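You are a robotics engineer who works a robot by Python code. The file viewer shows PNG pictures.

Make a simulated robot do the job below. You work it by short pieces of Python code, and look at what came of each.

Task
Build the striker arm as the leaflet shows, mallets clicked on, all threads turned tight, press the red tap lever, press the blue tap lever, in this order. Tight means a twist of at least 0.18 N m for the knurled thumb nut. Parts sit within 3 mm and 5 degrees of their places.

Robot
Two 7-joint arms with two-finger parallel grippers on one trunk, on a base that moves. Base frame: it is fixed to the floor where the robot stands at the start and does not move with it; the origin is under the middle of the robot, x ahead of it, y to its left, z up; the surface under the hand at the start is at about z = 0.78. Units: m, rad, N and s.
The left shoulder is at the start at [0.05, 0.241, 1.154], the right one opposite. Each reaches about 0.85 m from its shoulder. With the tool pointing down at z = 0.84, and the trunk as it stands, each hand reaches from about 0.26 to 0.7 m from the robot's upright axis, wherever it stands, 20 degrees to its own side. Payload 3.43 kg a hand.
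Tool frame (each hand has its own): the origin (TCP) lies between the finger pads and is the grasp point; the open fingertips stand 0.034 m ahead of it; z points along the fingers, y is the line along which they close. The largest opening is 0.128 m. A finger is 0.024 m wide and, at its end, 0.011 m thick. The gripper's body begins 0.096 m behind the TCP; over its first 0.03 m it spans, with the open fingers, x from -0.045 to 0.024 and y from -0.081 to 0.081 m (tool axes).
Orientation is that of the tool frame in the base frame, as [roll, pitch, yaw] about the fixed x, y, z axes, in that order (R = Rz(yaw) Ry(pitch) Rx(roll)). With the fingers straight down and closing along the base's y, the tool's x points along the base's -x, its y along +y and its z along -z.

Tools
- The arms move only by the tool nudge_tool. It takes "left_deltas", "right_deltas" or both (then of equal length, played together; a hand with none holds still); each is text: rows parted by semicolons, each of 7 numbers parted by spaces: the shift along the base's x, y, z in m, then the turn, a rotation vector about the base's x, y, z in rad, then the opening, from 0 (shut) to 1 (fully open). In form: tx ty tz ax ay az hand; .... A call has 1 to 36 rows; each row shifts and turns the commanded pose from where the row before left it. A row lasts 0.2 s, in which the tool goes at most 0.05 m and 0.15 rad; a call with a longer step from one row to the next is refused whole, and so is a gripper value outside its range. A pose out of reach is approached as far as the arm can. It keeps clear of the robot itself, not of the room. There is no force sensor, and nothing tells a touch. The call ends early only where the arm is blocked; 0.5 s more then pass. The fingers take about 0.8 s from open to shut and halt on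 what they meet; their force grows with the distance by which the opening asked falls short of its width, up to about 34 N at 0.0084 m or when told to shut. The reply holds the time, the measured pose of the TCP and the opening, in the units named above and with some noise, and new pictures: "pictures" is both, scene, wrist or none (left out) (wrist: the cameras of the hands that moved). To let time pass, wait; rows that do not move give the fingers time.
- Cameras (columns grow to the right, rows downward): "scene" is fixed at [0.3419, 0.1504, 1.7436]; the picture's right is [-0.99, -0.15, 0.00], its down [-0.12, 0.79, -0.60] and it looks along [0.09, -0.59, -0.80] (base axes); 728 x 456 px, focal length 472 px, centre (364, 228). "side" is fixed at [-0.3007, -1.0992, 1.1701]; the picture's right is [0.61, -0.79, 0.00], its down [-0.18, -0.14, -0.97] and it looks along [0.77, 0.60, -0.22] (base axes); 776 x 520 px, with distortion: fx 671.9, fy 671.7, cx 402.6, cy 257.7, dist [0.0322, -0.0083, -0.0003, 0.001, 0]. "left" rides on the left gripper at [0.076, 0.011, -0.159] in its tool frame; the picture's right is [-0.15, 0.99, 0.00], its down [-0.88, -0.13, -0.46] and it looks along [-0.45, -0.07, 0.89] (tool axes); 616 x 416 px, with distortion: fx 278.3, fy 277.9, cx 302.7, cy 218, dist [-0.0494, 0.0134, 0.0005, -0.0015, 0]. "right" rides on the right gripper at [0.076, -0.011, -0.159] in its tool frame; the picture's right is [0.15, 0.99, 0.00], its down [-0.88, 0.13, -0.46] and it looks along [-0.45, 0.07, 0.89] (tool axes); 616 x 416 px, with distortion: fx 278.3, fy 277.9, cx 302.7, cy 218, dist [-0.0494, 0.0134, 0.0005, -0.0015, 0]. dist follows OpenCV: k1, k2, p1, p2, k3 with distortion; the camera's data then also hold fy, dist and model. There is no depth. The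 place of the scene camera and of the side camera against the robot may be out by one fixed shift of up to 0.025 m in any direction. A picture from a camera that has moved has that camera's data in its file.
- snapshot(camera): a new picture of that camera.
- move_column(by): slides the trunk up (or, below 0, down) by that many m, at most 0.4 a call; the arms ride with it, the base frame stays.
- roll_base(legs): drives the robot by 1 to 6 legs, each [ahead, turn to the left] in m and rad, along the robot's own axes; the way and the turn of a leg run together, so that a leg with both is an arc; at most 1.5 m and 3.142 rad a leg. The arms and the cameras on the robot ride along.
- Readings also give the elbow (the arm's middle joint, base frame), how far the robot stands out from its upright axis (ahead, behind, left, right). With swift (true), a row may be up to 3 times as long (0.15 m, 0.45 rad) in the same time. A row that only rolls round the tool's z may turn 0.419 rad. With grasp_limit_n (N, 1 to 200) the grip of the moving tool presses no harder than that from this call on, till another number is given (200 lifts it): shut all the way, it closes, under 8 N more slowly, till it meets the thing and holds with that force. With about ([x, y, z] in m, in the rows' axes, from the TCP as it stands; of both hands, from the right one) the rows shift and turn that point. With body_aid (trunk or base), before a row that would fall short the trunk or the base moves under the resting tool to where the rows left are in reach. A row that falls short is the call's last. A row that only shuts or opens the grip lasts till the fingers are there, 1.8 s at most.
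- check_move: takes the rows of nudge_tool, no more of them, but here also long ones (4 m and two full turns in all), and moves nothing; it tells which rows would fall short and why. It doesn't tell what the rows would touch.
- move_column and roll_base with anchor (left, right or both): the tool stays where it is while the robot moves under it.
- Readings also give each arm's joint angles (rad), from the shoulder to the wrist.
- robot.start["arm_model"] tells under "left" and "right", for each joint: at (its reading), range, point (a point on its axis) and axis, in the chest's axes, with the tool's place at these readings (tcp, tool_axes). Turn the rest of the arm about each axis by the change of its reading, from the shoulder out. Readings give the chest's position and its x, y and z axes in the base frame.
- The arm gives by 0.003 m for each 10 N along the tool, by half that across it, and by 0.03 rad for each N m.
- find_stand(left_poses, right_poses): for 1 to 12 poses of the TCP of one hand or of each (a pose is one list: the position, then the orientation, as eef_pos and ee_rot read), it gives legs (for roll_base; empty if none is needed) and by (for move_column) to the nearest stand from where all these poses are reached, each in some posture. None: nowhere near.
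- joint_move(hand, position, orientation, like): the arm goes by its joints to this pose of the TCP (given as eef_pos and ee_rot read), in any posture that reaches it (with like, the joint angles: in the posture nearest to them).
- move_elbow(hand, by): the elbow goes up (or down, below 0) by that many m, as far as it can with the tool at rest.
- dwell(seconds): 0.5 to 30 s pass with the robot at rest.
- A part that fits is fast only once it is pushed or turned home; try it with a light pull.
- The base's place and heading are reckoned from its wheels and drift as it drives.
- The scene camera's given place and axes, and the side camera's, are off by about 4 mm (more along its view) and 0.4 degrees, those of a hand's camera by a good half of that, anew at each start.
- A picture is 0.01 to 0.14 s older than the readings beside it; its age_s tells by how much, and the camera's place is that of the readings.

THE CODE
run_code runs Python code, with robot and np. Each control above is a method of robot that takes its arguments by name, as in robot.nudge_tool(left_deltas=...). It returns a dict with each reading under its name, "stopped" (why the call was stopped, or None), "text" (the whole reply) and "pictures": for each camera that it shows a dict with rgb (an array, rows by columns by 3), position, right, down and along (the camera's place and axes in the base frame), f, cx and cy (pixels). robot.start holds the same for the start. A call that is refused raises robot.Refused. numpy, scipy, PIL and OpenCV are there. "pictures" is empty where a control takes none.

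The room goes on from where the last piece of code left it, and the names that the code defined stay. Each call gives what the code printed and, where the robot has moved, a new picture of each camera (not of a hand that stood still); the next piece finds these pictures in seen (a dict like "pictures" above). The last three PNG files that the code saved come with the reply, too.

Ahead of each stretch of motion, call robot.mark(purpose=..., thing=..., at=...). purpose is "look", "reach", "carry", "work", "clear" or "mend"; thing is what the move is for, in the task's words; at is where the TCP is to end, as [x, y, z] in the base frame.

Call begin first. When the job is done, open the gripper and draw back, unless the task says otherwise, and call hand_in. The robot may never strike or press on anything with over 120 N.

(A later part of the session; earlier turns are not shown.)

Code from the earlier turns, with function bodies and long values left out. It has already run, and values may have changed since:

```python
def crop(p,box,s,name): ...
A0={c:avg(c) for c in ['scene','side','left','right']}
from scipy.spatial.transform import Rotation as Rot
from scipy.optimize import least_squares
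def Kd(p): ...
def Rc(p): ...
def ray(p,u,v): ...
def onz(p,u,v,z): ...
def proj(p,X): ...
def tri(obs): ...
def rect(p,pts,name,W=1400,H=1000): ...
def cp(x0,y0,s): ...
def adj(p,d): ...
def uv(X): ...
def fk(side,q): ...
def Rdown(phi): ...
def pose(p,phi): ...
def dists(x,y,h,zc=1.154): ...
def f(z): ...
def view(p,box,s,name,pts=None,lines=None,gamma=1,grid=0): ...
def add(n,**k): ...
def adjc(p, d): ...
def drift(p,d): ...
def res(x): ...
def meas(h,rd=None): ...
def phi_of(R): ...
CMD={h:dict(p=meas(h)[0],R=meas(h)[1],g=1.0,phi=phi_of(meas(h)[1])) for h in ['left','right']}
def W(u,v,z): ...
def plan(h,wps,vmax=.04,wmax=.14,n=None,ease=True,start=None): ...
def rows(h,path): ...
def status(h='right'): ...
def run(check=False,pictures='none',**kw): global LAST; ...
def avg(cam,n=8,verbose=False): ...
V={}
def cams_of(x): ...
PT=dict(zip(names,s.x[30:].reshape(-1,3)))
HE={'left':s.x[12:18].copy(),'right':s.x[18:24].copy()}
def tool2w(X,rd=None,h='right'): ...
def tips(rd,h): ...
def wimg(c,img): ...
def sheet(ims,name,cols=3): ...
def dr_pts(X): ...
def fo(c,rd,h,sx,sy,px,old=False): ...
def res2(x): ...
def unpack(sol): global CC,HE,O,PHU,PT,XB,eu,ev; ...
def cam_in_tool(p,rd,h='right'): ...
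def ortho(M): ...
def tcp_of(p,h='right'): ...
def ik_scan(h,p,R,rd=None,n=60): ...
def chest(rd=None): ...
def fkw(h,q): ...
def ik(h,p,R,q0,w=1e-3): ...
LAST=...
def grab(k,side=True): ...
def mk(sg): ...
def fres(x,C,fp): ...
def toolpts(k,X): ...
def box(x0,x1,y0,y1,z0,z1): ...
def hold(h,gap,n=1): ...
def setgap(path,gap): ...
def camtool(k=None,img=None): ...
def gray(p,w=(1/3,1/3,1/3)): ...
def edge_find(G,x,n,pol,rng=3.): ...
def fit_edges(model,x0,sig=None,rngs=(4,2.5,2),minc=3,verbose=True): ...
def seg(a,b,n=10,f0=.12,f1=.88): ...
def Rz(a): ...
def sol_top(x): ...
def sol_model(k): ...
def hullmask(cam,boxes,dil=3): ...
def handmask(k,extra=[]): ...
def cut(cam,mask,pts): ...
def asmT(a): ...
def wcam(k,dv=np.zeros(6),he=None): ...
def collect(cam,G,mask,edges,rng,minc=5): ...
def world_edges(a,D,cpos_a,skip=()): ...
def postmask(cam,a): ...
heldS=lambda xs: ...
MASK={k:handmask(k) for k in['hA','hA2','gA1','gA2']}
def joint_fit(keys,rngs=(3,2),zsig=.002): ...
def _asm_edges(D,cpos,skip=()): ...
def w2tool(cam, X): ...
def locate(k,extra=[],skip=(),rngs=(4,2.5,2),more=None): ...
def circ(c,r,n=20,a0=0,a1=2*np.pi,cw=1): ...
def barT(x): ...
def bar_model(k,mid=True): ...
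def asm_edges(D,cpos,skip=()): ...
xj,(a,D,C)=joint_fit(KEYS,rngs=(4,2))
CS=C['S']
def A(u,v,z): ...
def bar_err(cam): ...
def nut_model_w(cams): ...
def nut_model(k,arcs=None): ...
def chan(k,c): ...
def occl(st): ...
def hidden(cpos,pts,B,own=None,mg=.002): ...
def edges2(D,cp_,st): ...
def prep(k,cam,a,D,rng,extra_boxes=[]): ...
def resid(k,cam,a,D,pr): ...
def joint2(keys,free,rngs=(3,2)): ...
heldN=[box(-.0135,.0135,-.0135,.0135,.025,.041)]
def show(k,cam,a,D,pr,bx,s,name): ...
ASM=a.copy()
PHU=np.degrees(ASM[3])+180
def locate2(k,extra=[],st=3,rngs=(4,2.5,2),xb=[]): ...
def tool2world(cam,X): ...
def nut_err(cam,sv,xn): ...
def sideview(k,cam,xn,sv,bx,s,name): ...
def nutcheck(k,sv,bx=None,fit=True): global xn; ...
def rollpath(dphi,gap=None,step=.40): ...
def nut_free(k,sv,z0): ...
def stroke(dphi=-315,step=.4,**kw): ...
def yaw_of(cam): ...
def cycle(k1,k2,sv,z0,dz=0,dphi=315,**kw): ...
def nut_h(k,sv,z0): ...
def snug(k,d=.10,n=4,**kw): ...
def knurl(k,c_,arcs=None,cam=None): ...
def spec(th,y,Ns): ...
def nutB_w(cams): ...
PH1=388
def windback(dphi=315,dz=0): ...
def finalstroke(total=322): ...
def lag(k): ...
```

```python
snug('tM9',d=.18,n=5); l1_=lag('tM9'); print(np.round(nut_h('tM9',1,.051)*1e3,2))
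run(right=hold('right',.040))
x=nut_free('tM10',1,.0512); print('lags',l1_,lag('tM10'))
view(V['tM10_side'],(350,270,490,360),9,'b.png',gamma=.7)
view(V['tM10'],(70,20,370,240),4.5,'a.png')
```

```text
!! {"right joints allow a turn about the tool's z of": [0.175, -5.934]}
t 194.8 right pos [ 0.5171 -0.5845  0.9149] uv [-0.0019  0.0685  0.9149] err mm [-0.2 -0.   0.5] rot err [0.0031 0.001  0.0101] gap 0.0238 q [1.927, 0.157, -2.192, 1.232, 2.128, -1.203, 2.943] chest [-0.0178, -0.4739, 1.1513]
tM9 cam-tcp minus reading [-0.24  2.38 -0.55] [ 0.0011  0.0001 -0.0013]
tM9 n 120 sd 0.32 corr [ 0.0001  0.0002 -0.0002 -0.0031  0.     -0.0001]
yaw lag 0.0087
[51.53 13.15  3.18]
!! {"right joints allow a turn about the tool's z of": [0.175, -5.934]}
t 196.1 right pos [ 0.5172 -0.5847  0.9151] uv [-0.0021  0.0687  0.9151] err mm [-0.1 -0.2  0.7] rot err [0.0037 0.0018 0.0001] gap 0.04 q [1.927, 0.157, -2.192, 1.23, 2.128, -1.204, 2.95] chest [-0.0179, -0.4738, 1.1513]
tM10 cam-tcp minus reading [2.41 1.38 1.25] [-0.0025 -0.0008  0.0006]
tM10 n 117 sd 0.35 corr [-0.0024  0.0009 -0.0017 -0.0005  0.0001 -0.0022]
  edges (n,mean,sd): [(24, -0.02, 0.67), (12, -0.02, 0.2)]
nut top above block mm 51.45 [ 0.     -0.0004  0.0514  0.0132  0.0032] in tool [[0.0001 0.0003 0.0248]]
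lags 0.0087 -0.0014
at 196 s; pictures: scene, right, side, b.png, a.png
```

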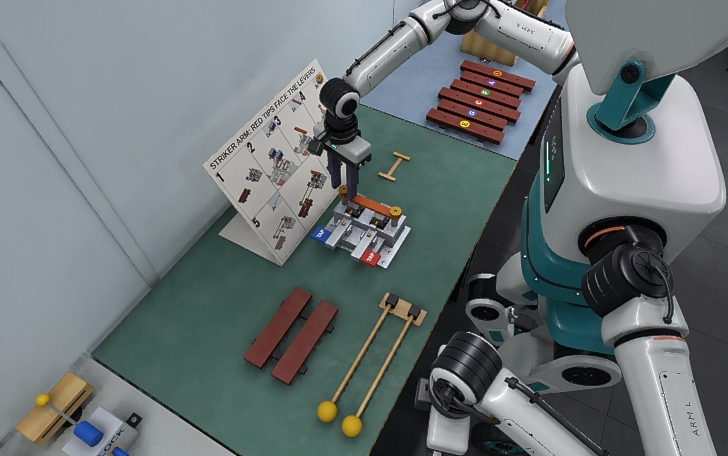

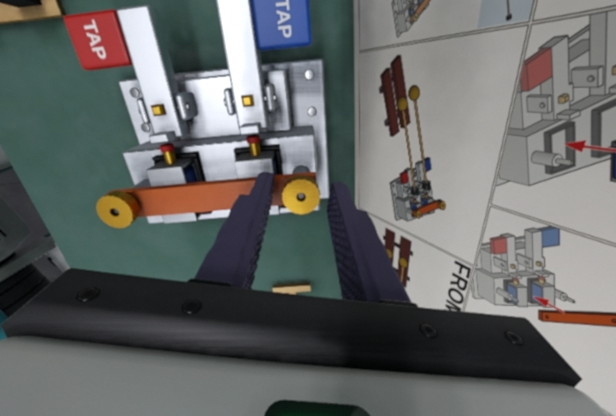

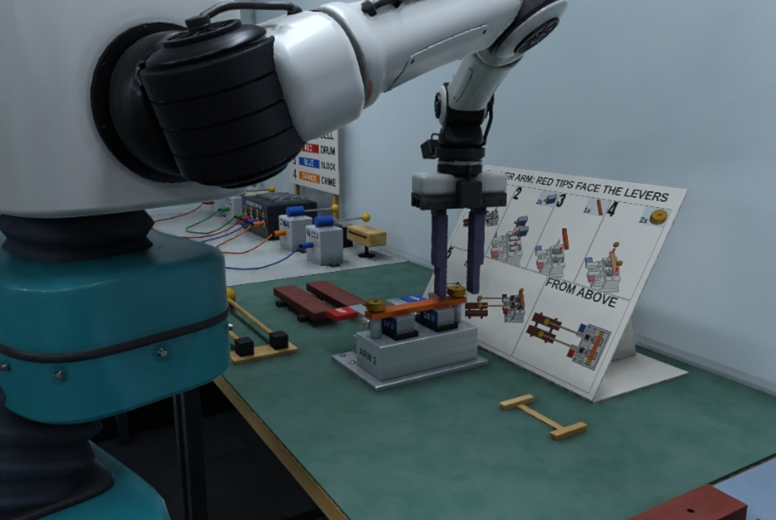

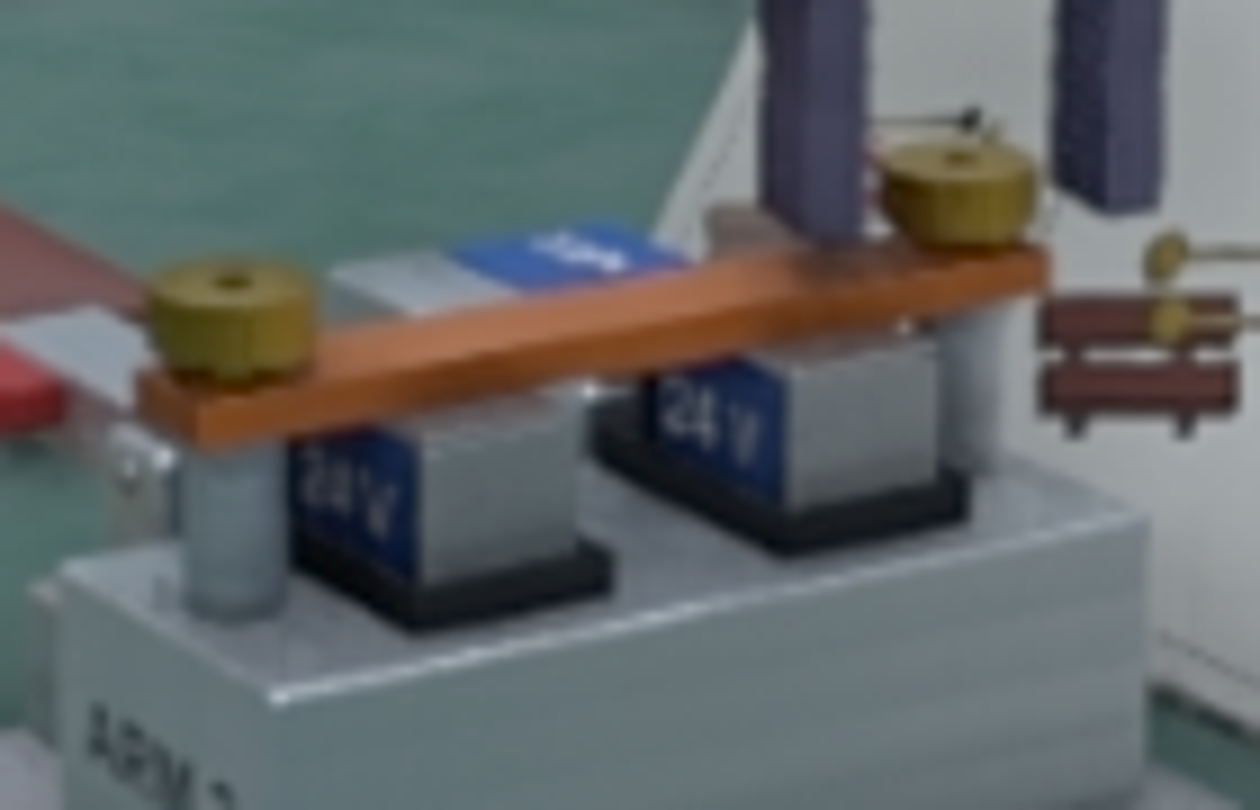

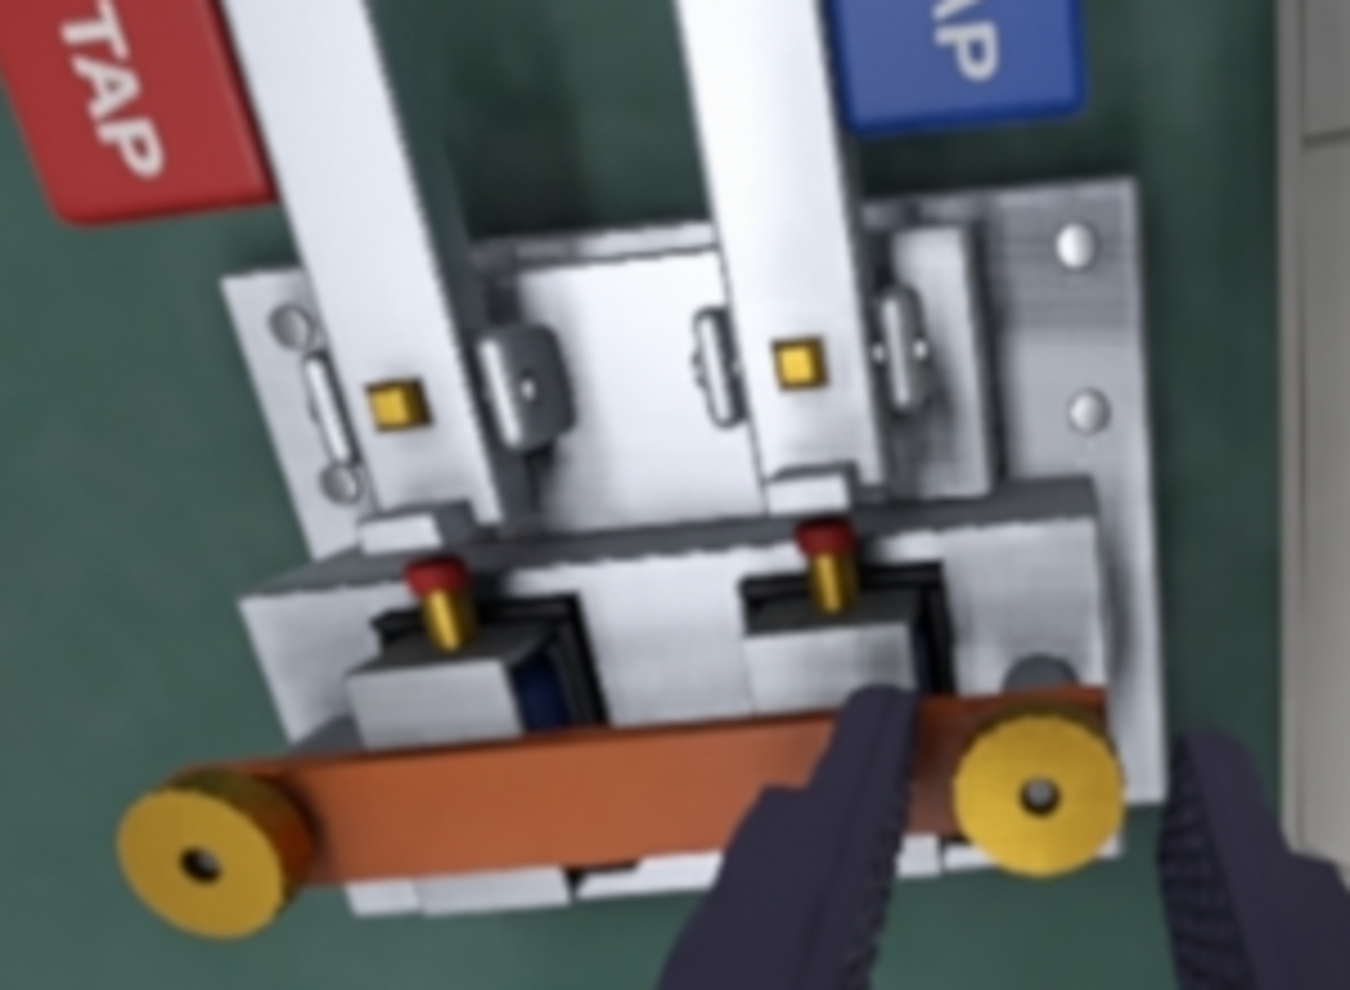

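```python
print(np.round(nut_h('tM10',-1,.051)*1e3,2),np.round(nut_h('tM10',1,.051)*1e3,2))
hb=np.array([PT['hub1'],PT['hub2']])
ims=[]
for k in['pC0','pM0','gN0','pB0']:
    px=proj(C[k],hb).mean(0); ims.append(view(C[k],np.r_[px-45,px+45],6,None,hb,gamma=.5))
px=proj(CS,hb).mean(0); ims.append(view(CS,np.r_[px-45,px+45],6,None,hb,gamma=.5))
s0=wimg(CS,A0['side']); ims.append(view(s0,(175,270,305,370),4.2,None,np.r_[hb,[PT['head1'],PT['head2']]],gamma=.5))
sheet(ims,'a.png')
sheet([view(V['tM2'],(370,0,560,260),3.5,None),view(V['pA0'],(30,90,160,290),4.5,None)],'b.png',2)
```

```text
[51.28 13.17  2.9 ] [51.57 13.15  3.17]
at 196 s; pictures: a.png, b.png
```

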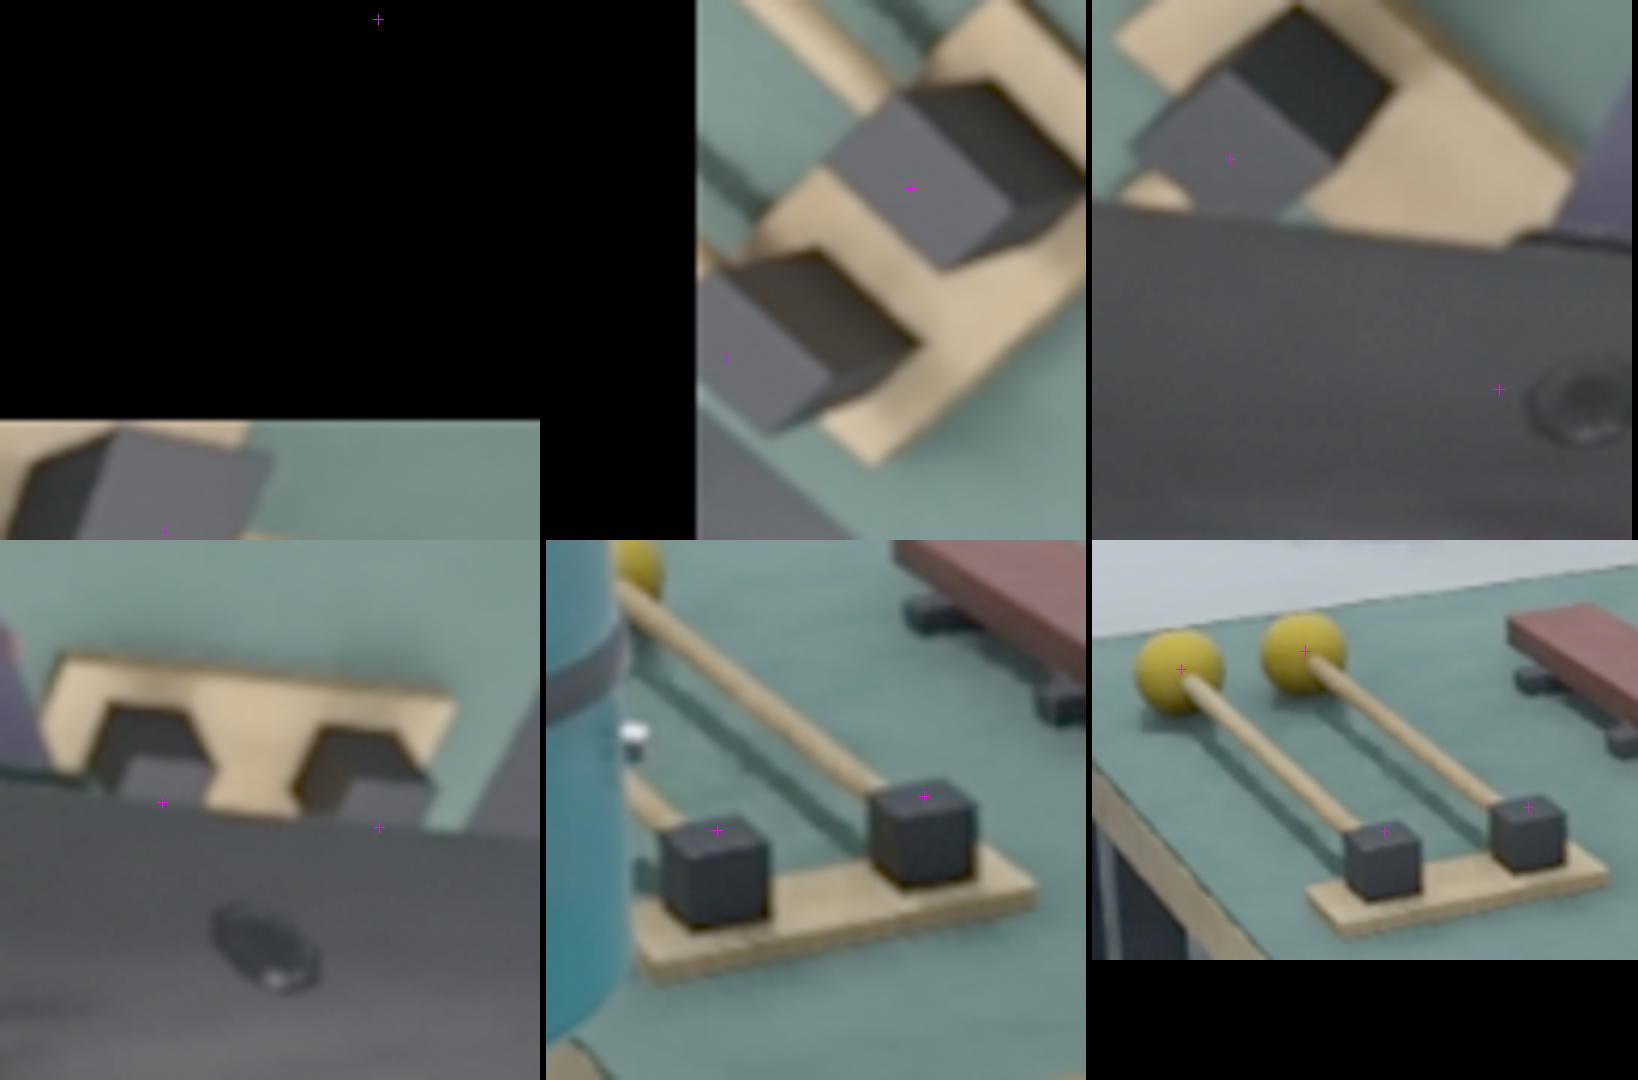

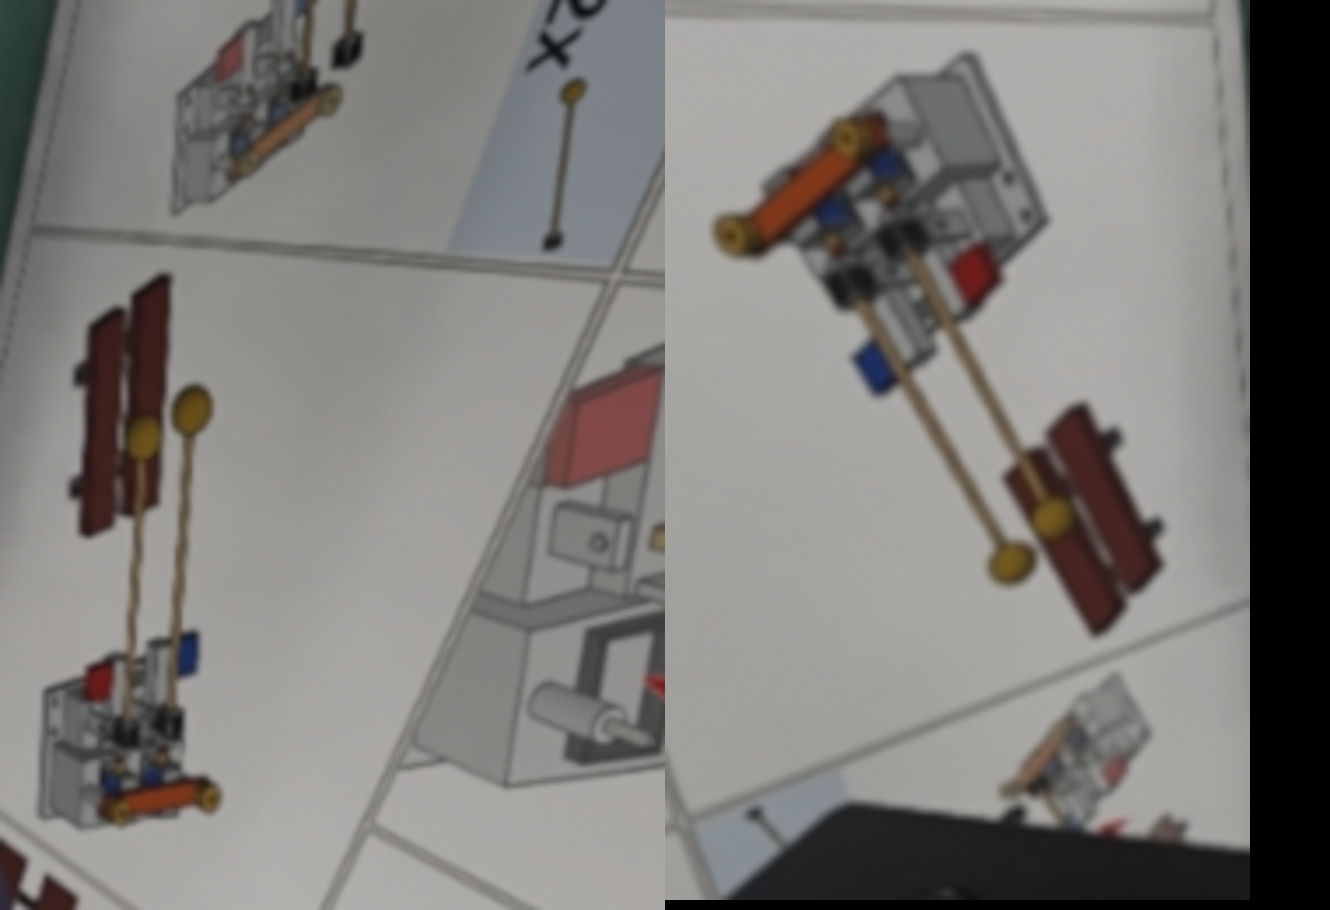

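```python
c=CMD['right']; p0=c['p'].copy(); hov=PT['hub2'].copy(); hov[2]=.866
dm=PT['head2']-PT['hub2']; phm=np.degrees(np.arctan2(-dm[1],-dm[0]))%360; print(phm,PHU)
path=plan('right',[(p0+[0,0,.032],c['phi']+6,.04),(W(.05,.01,.96),c['phi']+70,.04),(W(.145,-.125,.93),215,.04),(hov+[0,0,.015],phm-3,.04),(hov,phm,.04)],vmax=.03)
path=setgap(path,.040)
run(check=True,right=path+[(hov-[0,0,.04],phm,.2),(hov+[0,0,.07],phm,.2),(W(.063,.034,.92),phm,.2),(W(.063,.034,.88),phm,.2),(W(.063,.034,.93),phm,.2),(W(.164,-.2,.9),phm,.2),(W(.164,-.2,.825),phm,.2)])
robot.mark(purpose='reach',thing='mallet',at=[float(hov[0]),float(hov[1]),.826])
run(right=path)
p=grab('gH0')
view(p,(235,120,425,300),6.5,'a.png',hb,gamma=.55)
view(V['gH0_side'],(215,280,315,370),10,'b.png',gamma=.55)
```

```text
248.79401744425837 248.89494827593063
34 rows: every row is in reach
!! {"right joints allow a turn about the tool's z of": [1.396, -3.142]}
t 202.0 right pos [ 0.3753 -0.3512  0.8667] uv [ 0.1647 -0.1478  0.8667] err mm [0.3 2.  0.7] rot err [-0.0039  0.0009  0.0049] gap 0.04 q [1.665, -0.284, -1.857, 1.246, 1.763, -1.311, 0.213] chest [-0.0176, -0.475, 1.1549]
gH0 cam-tcp minus reading [-0.45  1.03 -0.37] [0.0022 0.0013 0.    ]
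at 202 s; pictures: scene, right, side, a.png, b.png
```

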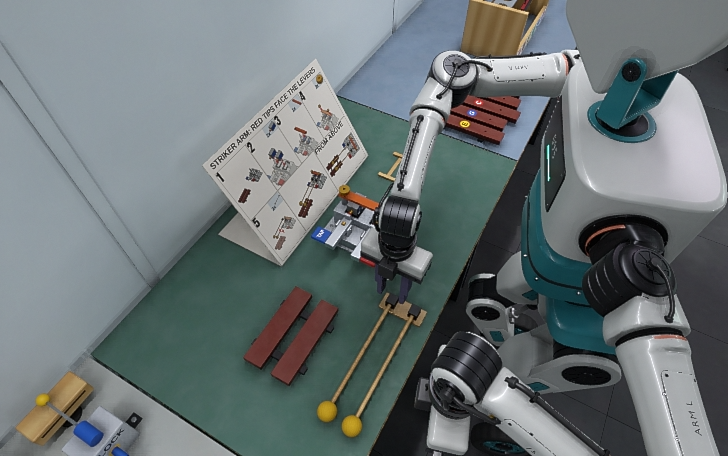

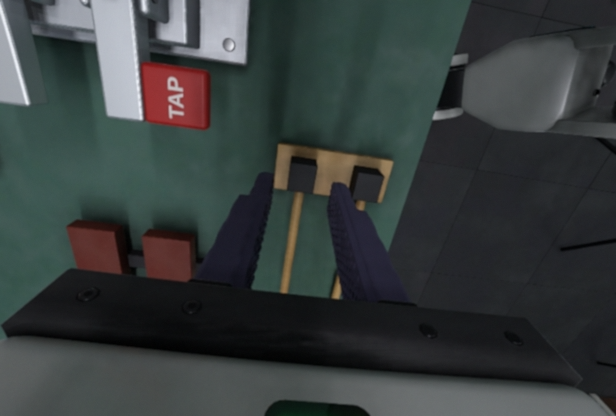

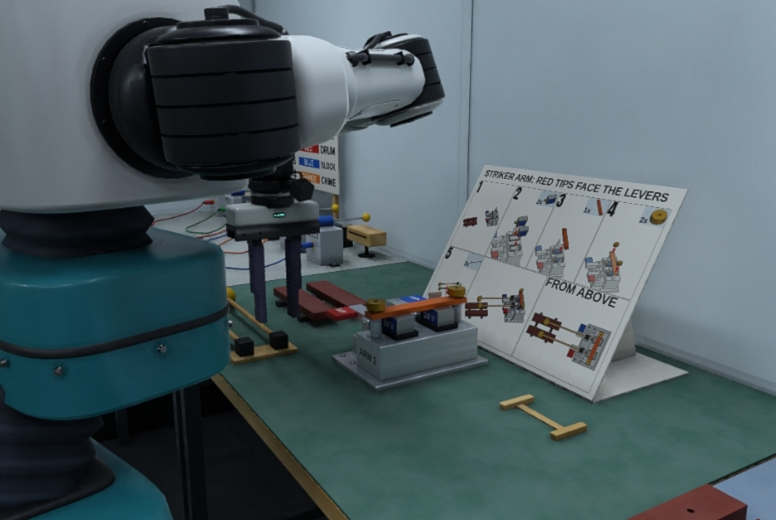

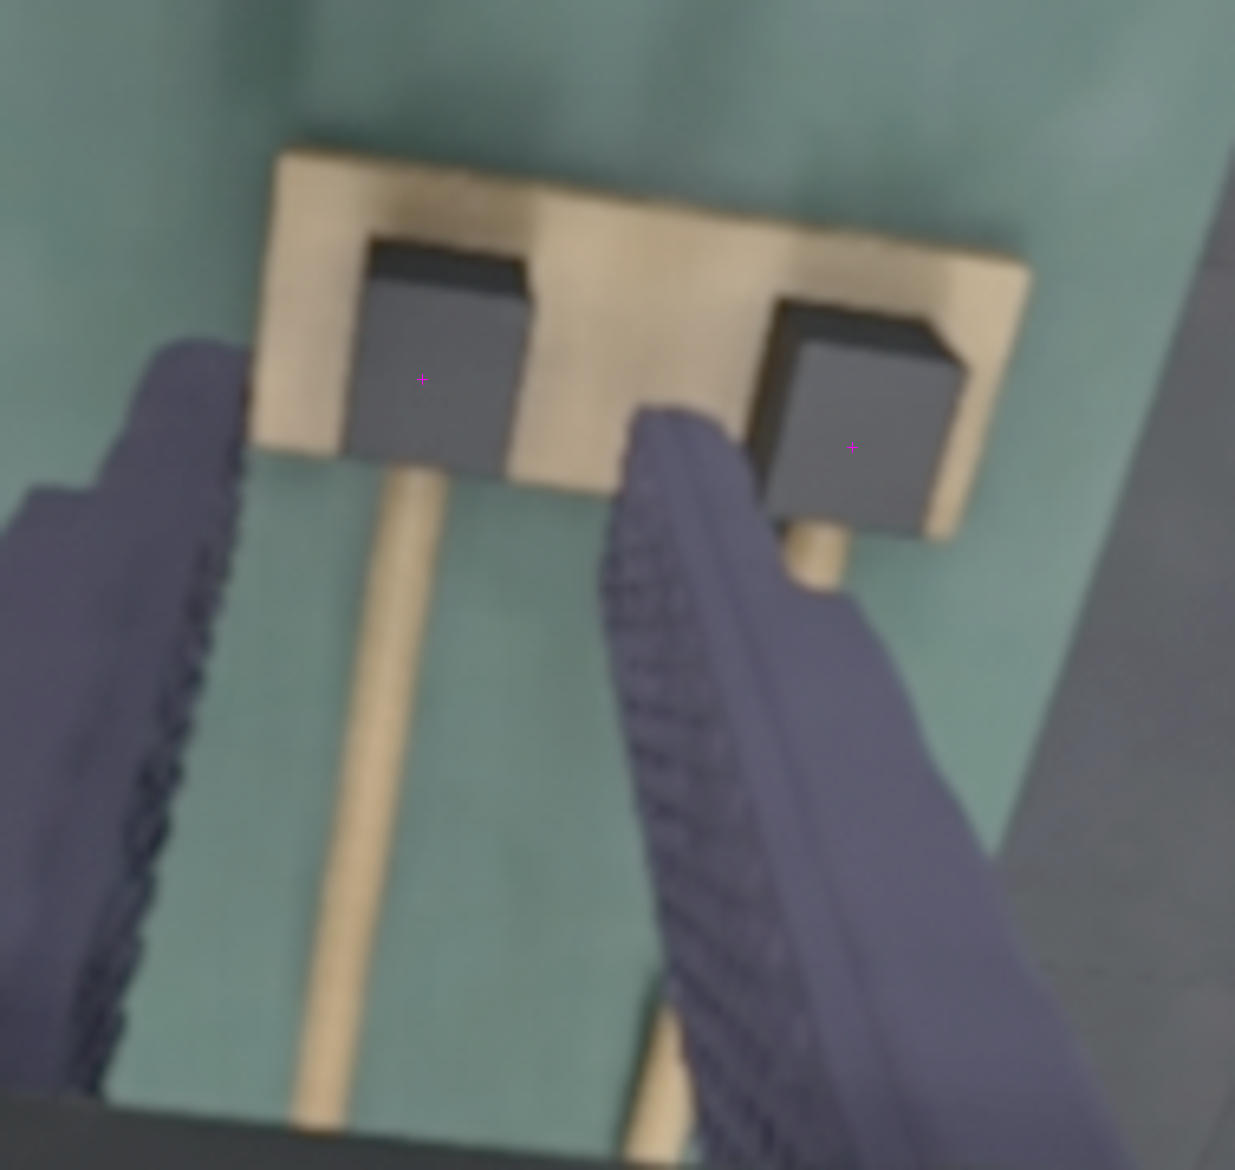

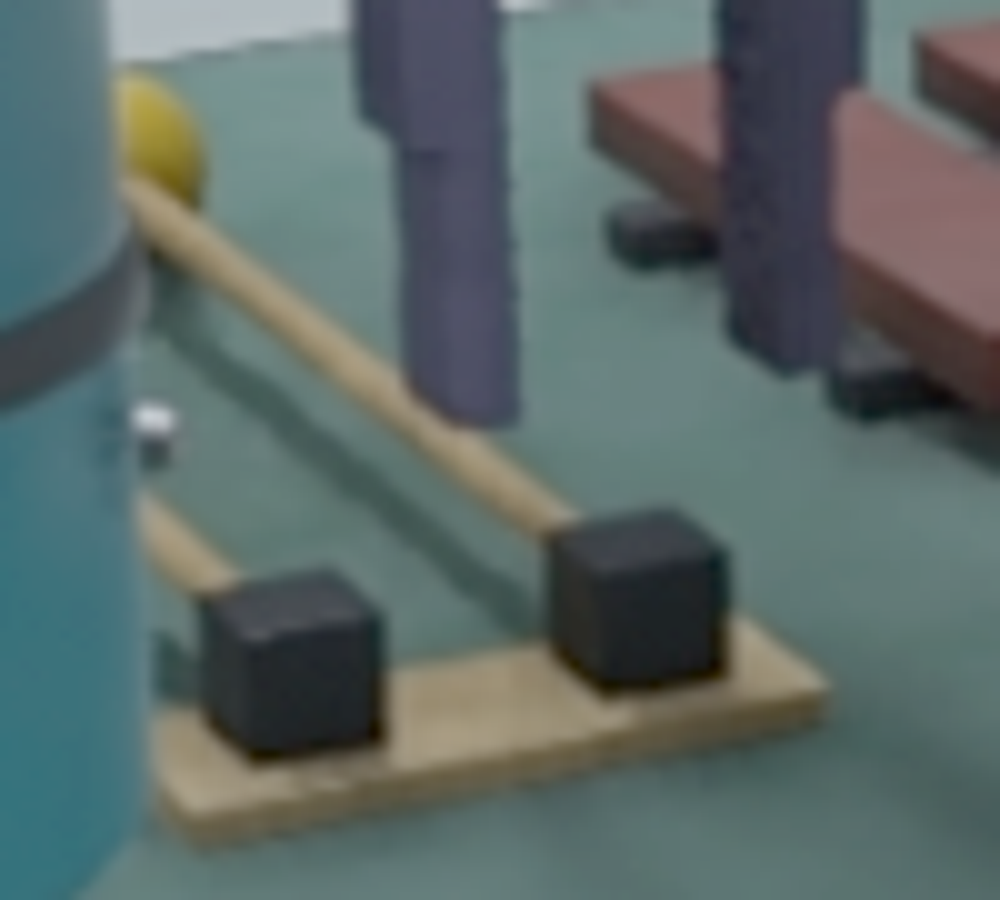

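```python
def box_edges(c,R,h,cpos,n=7,inner=True):
    """box centre c, axes R (cols), half sizes h -> [(pts, dir toward bright side)] for silhouette (dark inside) and the top's visible inner edges"""
    E=[]; q=R.T@(cpos-c); vis=lambda ax,sg: q[ax]*sg>h[ax]
    for t in range(3):
        a1,a2=[i for i in range(3) if i!=t]
        for s1 in(-1,1):
            for s2 in(-1,1):
                m=c+R[:,a1]*s1*h[a1]+R[:,a2]*s2*h[a2]; pts=seg(m-R[:,t]*h[t],m+R[:,t]*h[t],n,.22,.78); v1,v2=vis(a1,s1),vis(a2,s2)
                E.append((pts,m-c,v1!=v2,v1 and v2 and a2==2))
    return E
def fit_box(views,x0,sig,frame,rngs=(3,2,1.5)):
    """x: top centre(3), yaw, pitch, L, W, H ; frame z sign: +1 world (z up), -1 tool"""
    x=np.array(x0,float); x0=x.copy(); sig=np.array(sig)
    def geom(x):
        R=Rz(x[3])@Rot.from_rotvec([0,x[4],0]).as_matrix()@np.diag([1,frame,frame]); h=x[5:8]/2; return x[:3]-R[:,2]*h[2],R,h
    for rng in rngs:
        T=[]
        for cam,mask in views:
            G=gray(cam,(.5,.5,0)); G=255*(np.clip(G,0,255)/255)**1.0; c,R,h=geom(x); E=box_edges(c,R,h,cam['position']); use=[]
            for i,(pts,d,sil,inn) in enumerate(E):
                L_=np.linalg.norm(np.diff(proj(cam,pts[[0,-1]]),axis=0))
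                if L_<4.5: continue
                if sil:
                    px=proj(cam,[pts.mean(0),c]); tg=np.diff(proj(cam,pts[[0,-1]]),axis=0)[0]; nn=np.array([-tg[1],tg[0]]); s_=np.sign(nn@(px[0]-px[1]))
                    dd=d*np.sign(nn@(proj(cam,pts.mean(0)+1e-3*d)[0]-px[0]))*s_; use.append((i,collect(cam,G,mask,[('',pts,dd)],rng,minc=4)[0]))
                elif inn and cam['f']<300 : use.append((i,collect(cam,G,mask,[('',pts,R[:,2])],rng,minc=3)[0]))
            T.append(use)
        def parts(x):
            out=[]
            for (cam,mask),use in zip(views,T):
                E=box_edges(*geom(x),cam['position']); out.append(np.concatenate([((proj(cam,E[i][0])-t)*nn).sum(1)[ok] for i,(t,nn,ok) in use])-.25)
            return out
        x=least_squares(lambda x:np.r_[np.concatenate(parts(x))/.3,(x-x0)/sig],x,loss='soft_l1',x_scale=sig).x
    print('  box fit',[(len(r_),round(float(r_.std()),2)) for r_ in parts(x)]); return x,geom
def box_lines(x,geom):
    c,R,h=geom(x); return [l@R.T+c for l in box(-h[0],h[0],-h[1],h[1],-h[2],h[2])]
locate2('gH0')
VW=['gH0','pM0','pM1','pC0','pC2','gN0']
for k in VW: MASK.setdefault(k,handmask(k))
xh,gw=fit_box([(C[k],MASK[k]) for k in VW],np.r_[PT['hub2'][:2],.809,ASM[3],0,.024,.021,.022],[.005,.005,.005,.05,.02,.005,.005,.005],1); print(xh,uv(xh[:3]))
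ims=[]
for cam in [C[k] for k in ['gH0','pM0','pC2','gN0']]+[wimg(CS,V['gH0_side'])]:
    px=proj(cam,xh[:3]-[0,0,.01])[0]; ims.append(view(cam,np.r_[px-28,px+28],8,None,None,box_lines(xh,gw),gamma=.55))
sheet(ims,'a.png')
```

```text
gH0 n 18 sd 0.4 corr [ 0.002  -0.0001  0.0001 -0.0001 -0.0003 -0.0102]
  box fit [(19, 0.87), (56, 0.24), (55, 0.35), (51, 0.3), (43, 0.27), (43, 0.49)]
[ 0.3749 -0.3525  0.8085  1.1991  0.0096  0.0236  0.0214  0.0213] [ 0.1634 -0.1477  0.8085]
at 202 s; pictures: a.png
```

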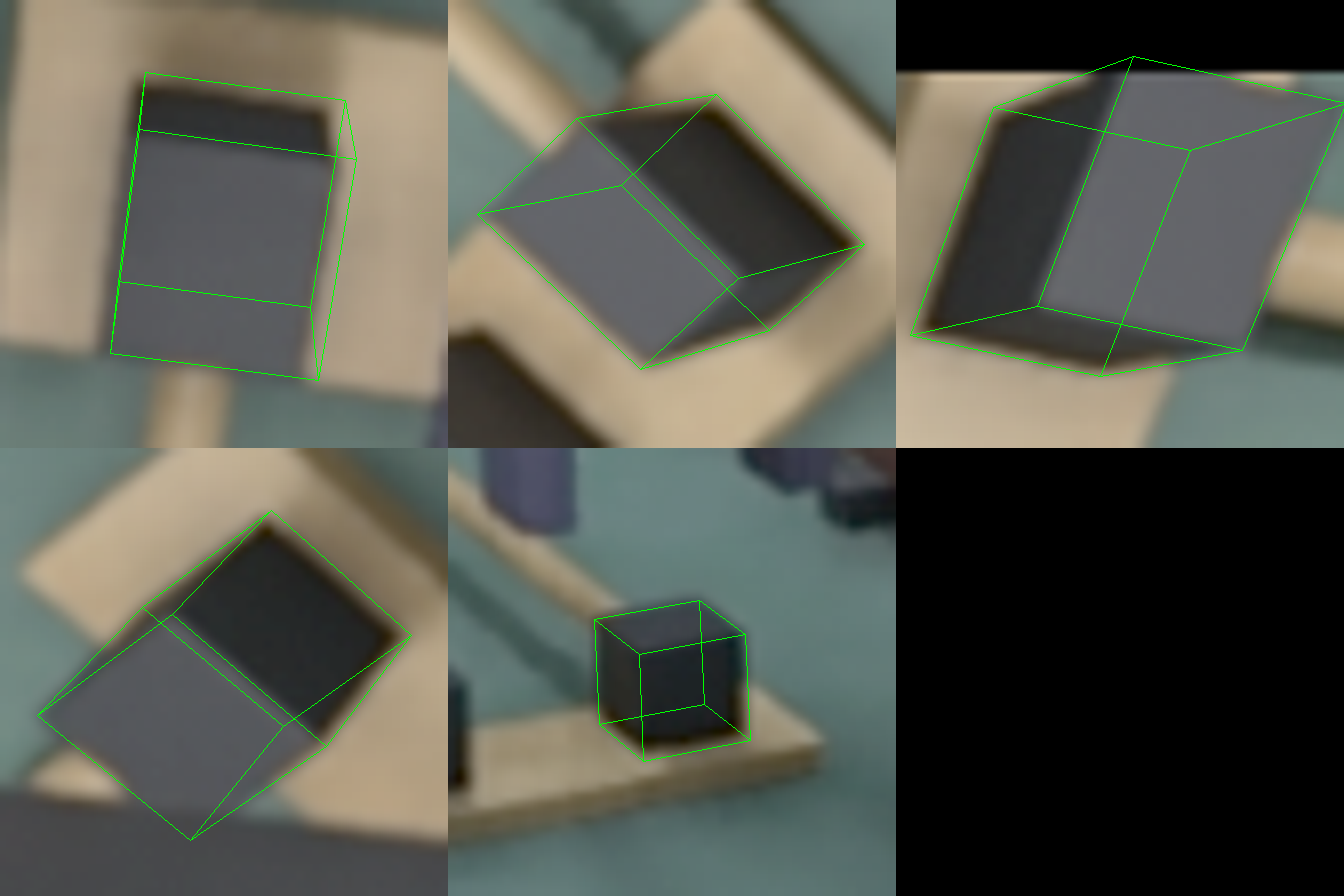

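```python
import inspect
print(CMD['right'])
grab('gH0',side=True) if False else None
from PIL import Image
Image.fromarray(V['gH0']['rgb']).resize((1232,832),Image.LANCZOS).save('a.png')
s=robot.snapshot(camera='side'); Image.fromarray(s['pictures']['side']['rgb']).resize((1552,1040),Image.LANCZOS).save('b.png')
s=robot.snapshot(camera='scene'); Image.fromarray(s['pictures']['scene']['rgb']).resize((1456,912),Image.LANCZOS).save('c.png')
```

```text
{'p': array([ 0.375 , -0.3532,  0.866 ]), 'R': array([[-0.3617, -0.9323,  0.    ],
       [-0.9323,  0.3617,  0.    ],
       [ 0.    ,  0.    , -1.    ]]), 'g': 0.3125, 'phi': np.float64(248.79401744425837)}
at 202 s; pictures: a.png, b.png, c.png
```

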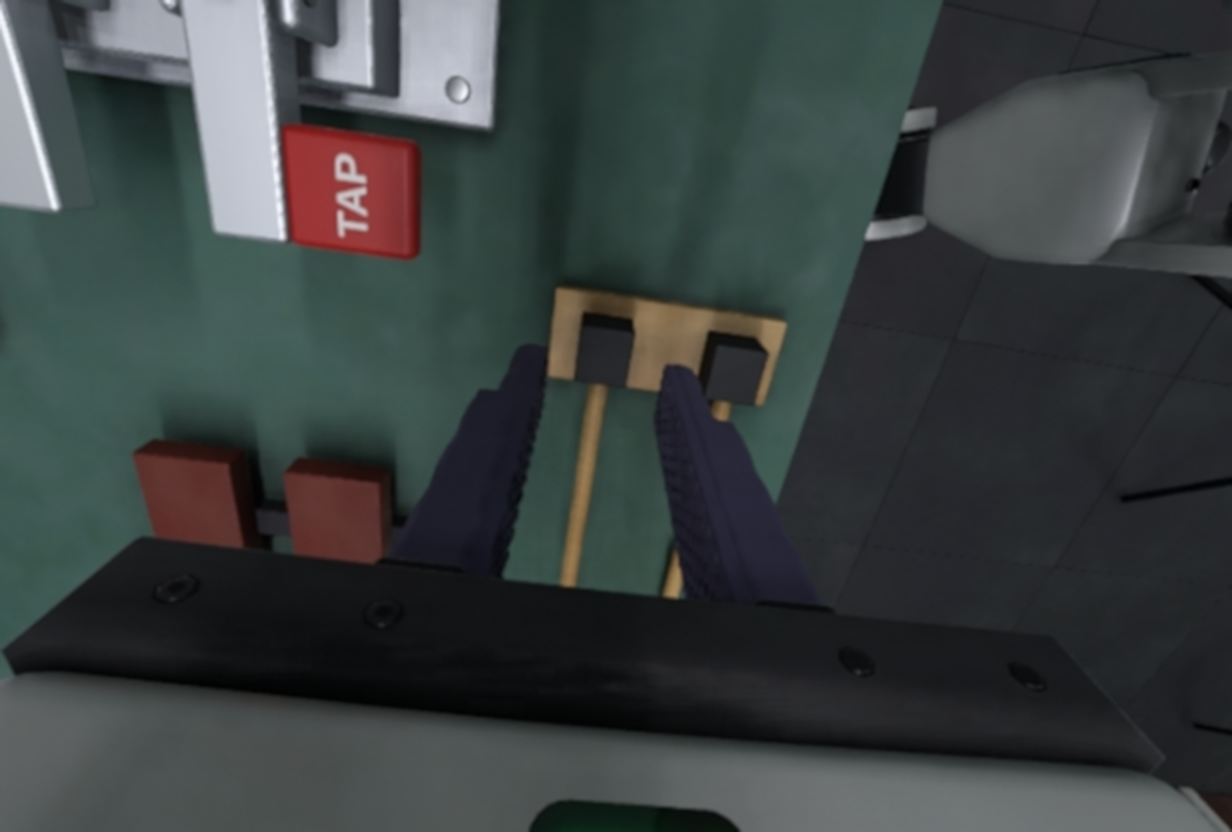

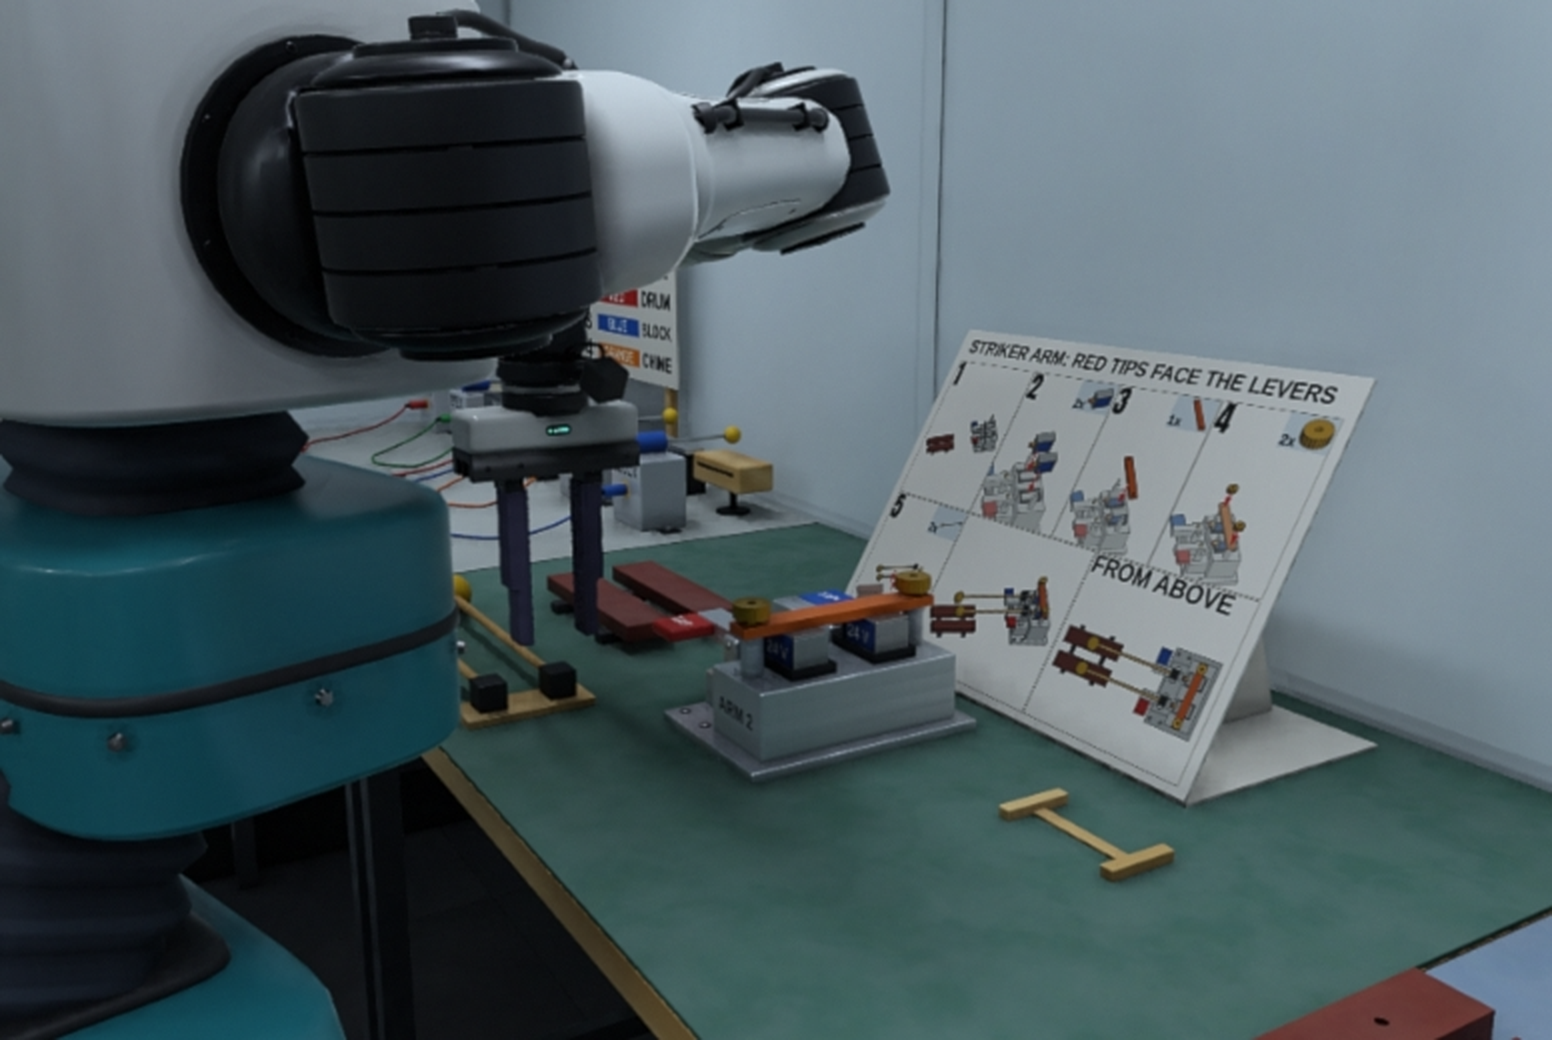

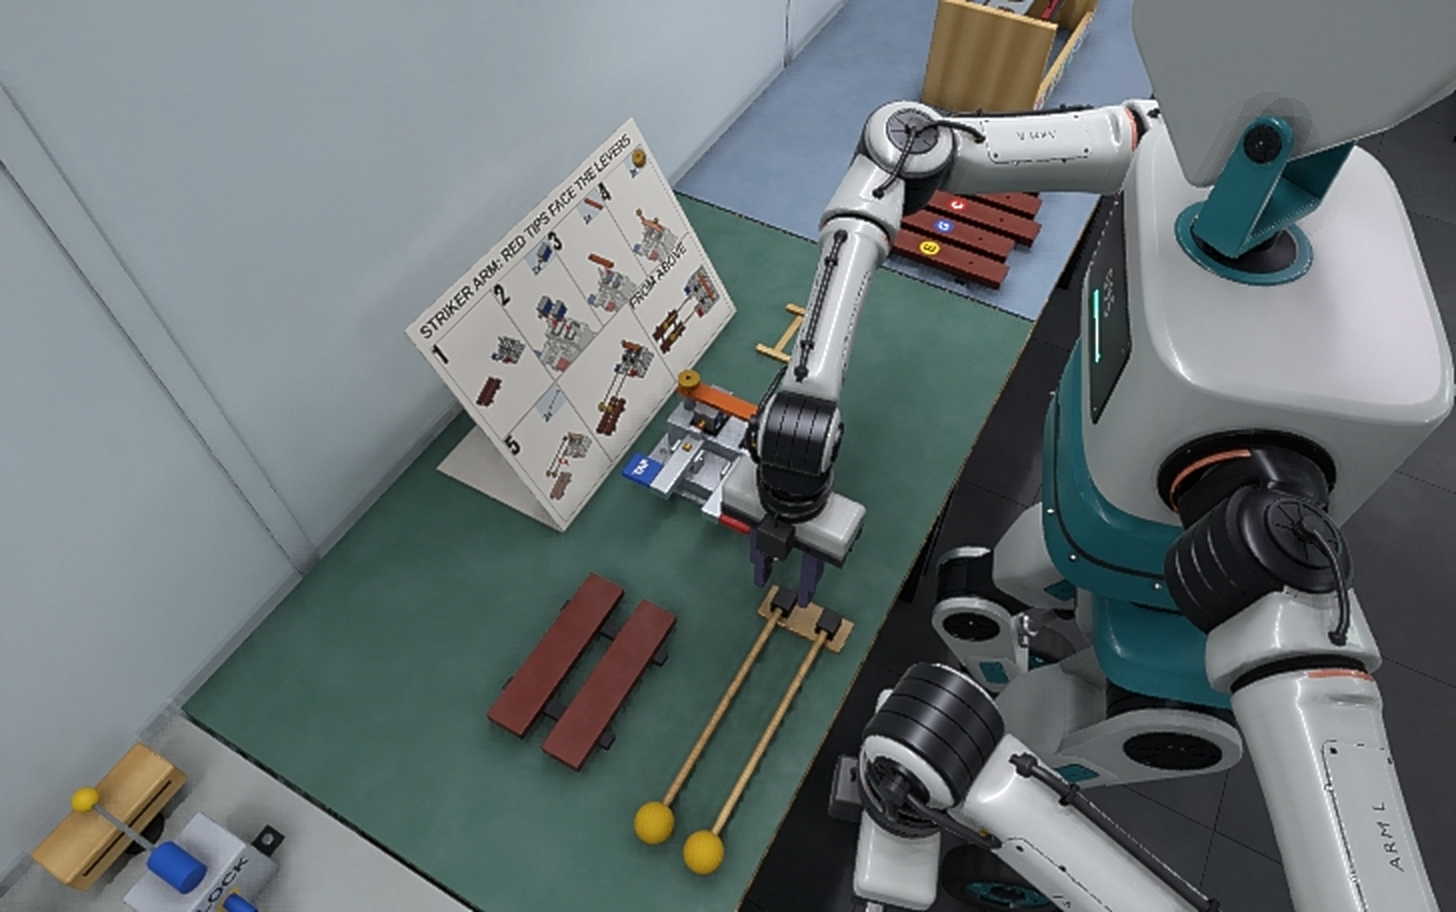

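```python
ct=camtool('gH0'); t,R=tcp_of(V['gH0']); print(t, meas('right')[0], CMD['right']['p'])
print(xh)
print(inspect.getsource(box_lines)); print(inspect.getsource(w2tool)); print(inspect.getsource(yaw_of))
cw=adjc(V['gH0'],HE['right'])
m=handmask('gH0')
x1,g1=fit_box([(cw,m)],xh,[.003,.003,.0005,.05,.003,.001,.001,.001],1)
print(x1, uv(x1[:3]))
c,Rb,h=g1(x1)
print('in tool', R.T@(x1[:3]-t))
view(cw,(265,135,405,235),8,'a.png',lines=box_lines(*g1(x1)) if True else None,gamma=.6)
view(cw,(265,135,405,235),8,'b.png',gamma=.5)
```

```text
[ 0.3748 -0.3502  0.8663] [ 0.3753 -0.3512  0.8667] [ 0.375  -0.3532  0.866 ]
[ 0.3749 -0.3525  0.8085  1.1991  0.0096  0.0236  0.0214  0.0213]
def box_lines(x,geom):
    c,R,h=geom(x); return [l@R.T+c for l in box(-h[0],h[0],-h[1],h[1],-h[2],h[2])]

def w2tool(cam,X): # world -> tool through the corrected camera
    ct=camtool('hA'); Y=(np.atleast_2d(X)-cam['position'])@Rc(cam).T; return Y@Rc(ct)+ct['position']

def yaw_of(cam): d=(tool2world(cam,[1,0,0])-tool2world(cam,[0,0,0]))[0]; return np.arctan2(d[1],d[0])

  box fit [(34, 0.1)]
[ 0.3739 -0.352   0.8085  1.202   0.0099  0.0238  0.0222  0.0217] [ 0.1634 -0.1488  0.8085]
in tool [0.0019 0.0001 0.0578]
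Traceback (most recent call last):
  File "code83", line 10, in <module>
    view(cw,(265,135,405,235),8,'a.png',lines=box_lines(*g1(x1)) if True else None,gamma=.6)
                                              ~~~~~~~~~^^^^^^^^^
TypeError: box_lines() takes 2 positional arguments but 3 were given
at 202 s; pictures: none, as the robot has not moved
```

```python
view(cw,(265,135,405,235),8,'a.png',lines=box_lines(x1,g1),gamma=.6)
view(cw,(265,135,405,235),8,'b.png',gamma=.5)
print(LAST['right_eef_pos'],LAST['right_ee_rot'])
for i in range(3):
    s=robot.snapshot(camera='right'); print(s.get('right_eef_pos'))
```

```text
[0.3753, -0.3512, 0.8667] [-3.141, -0.004, -1.936]
None
None
None
at 202 s; pictures: a.png, b.png
```

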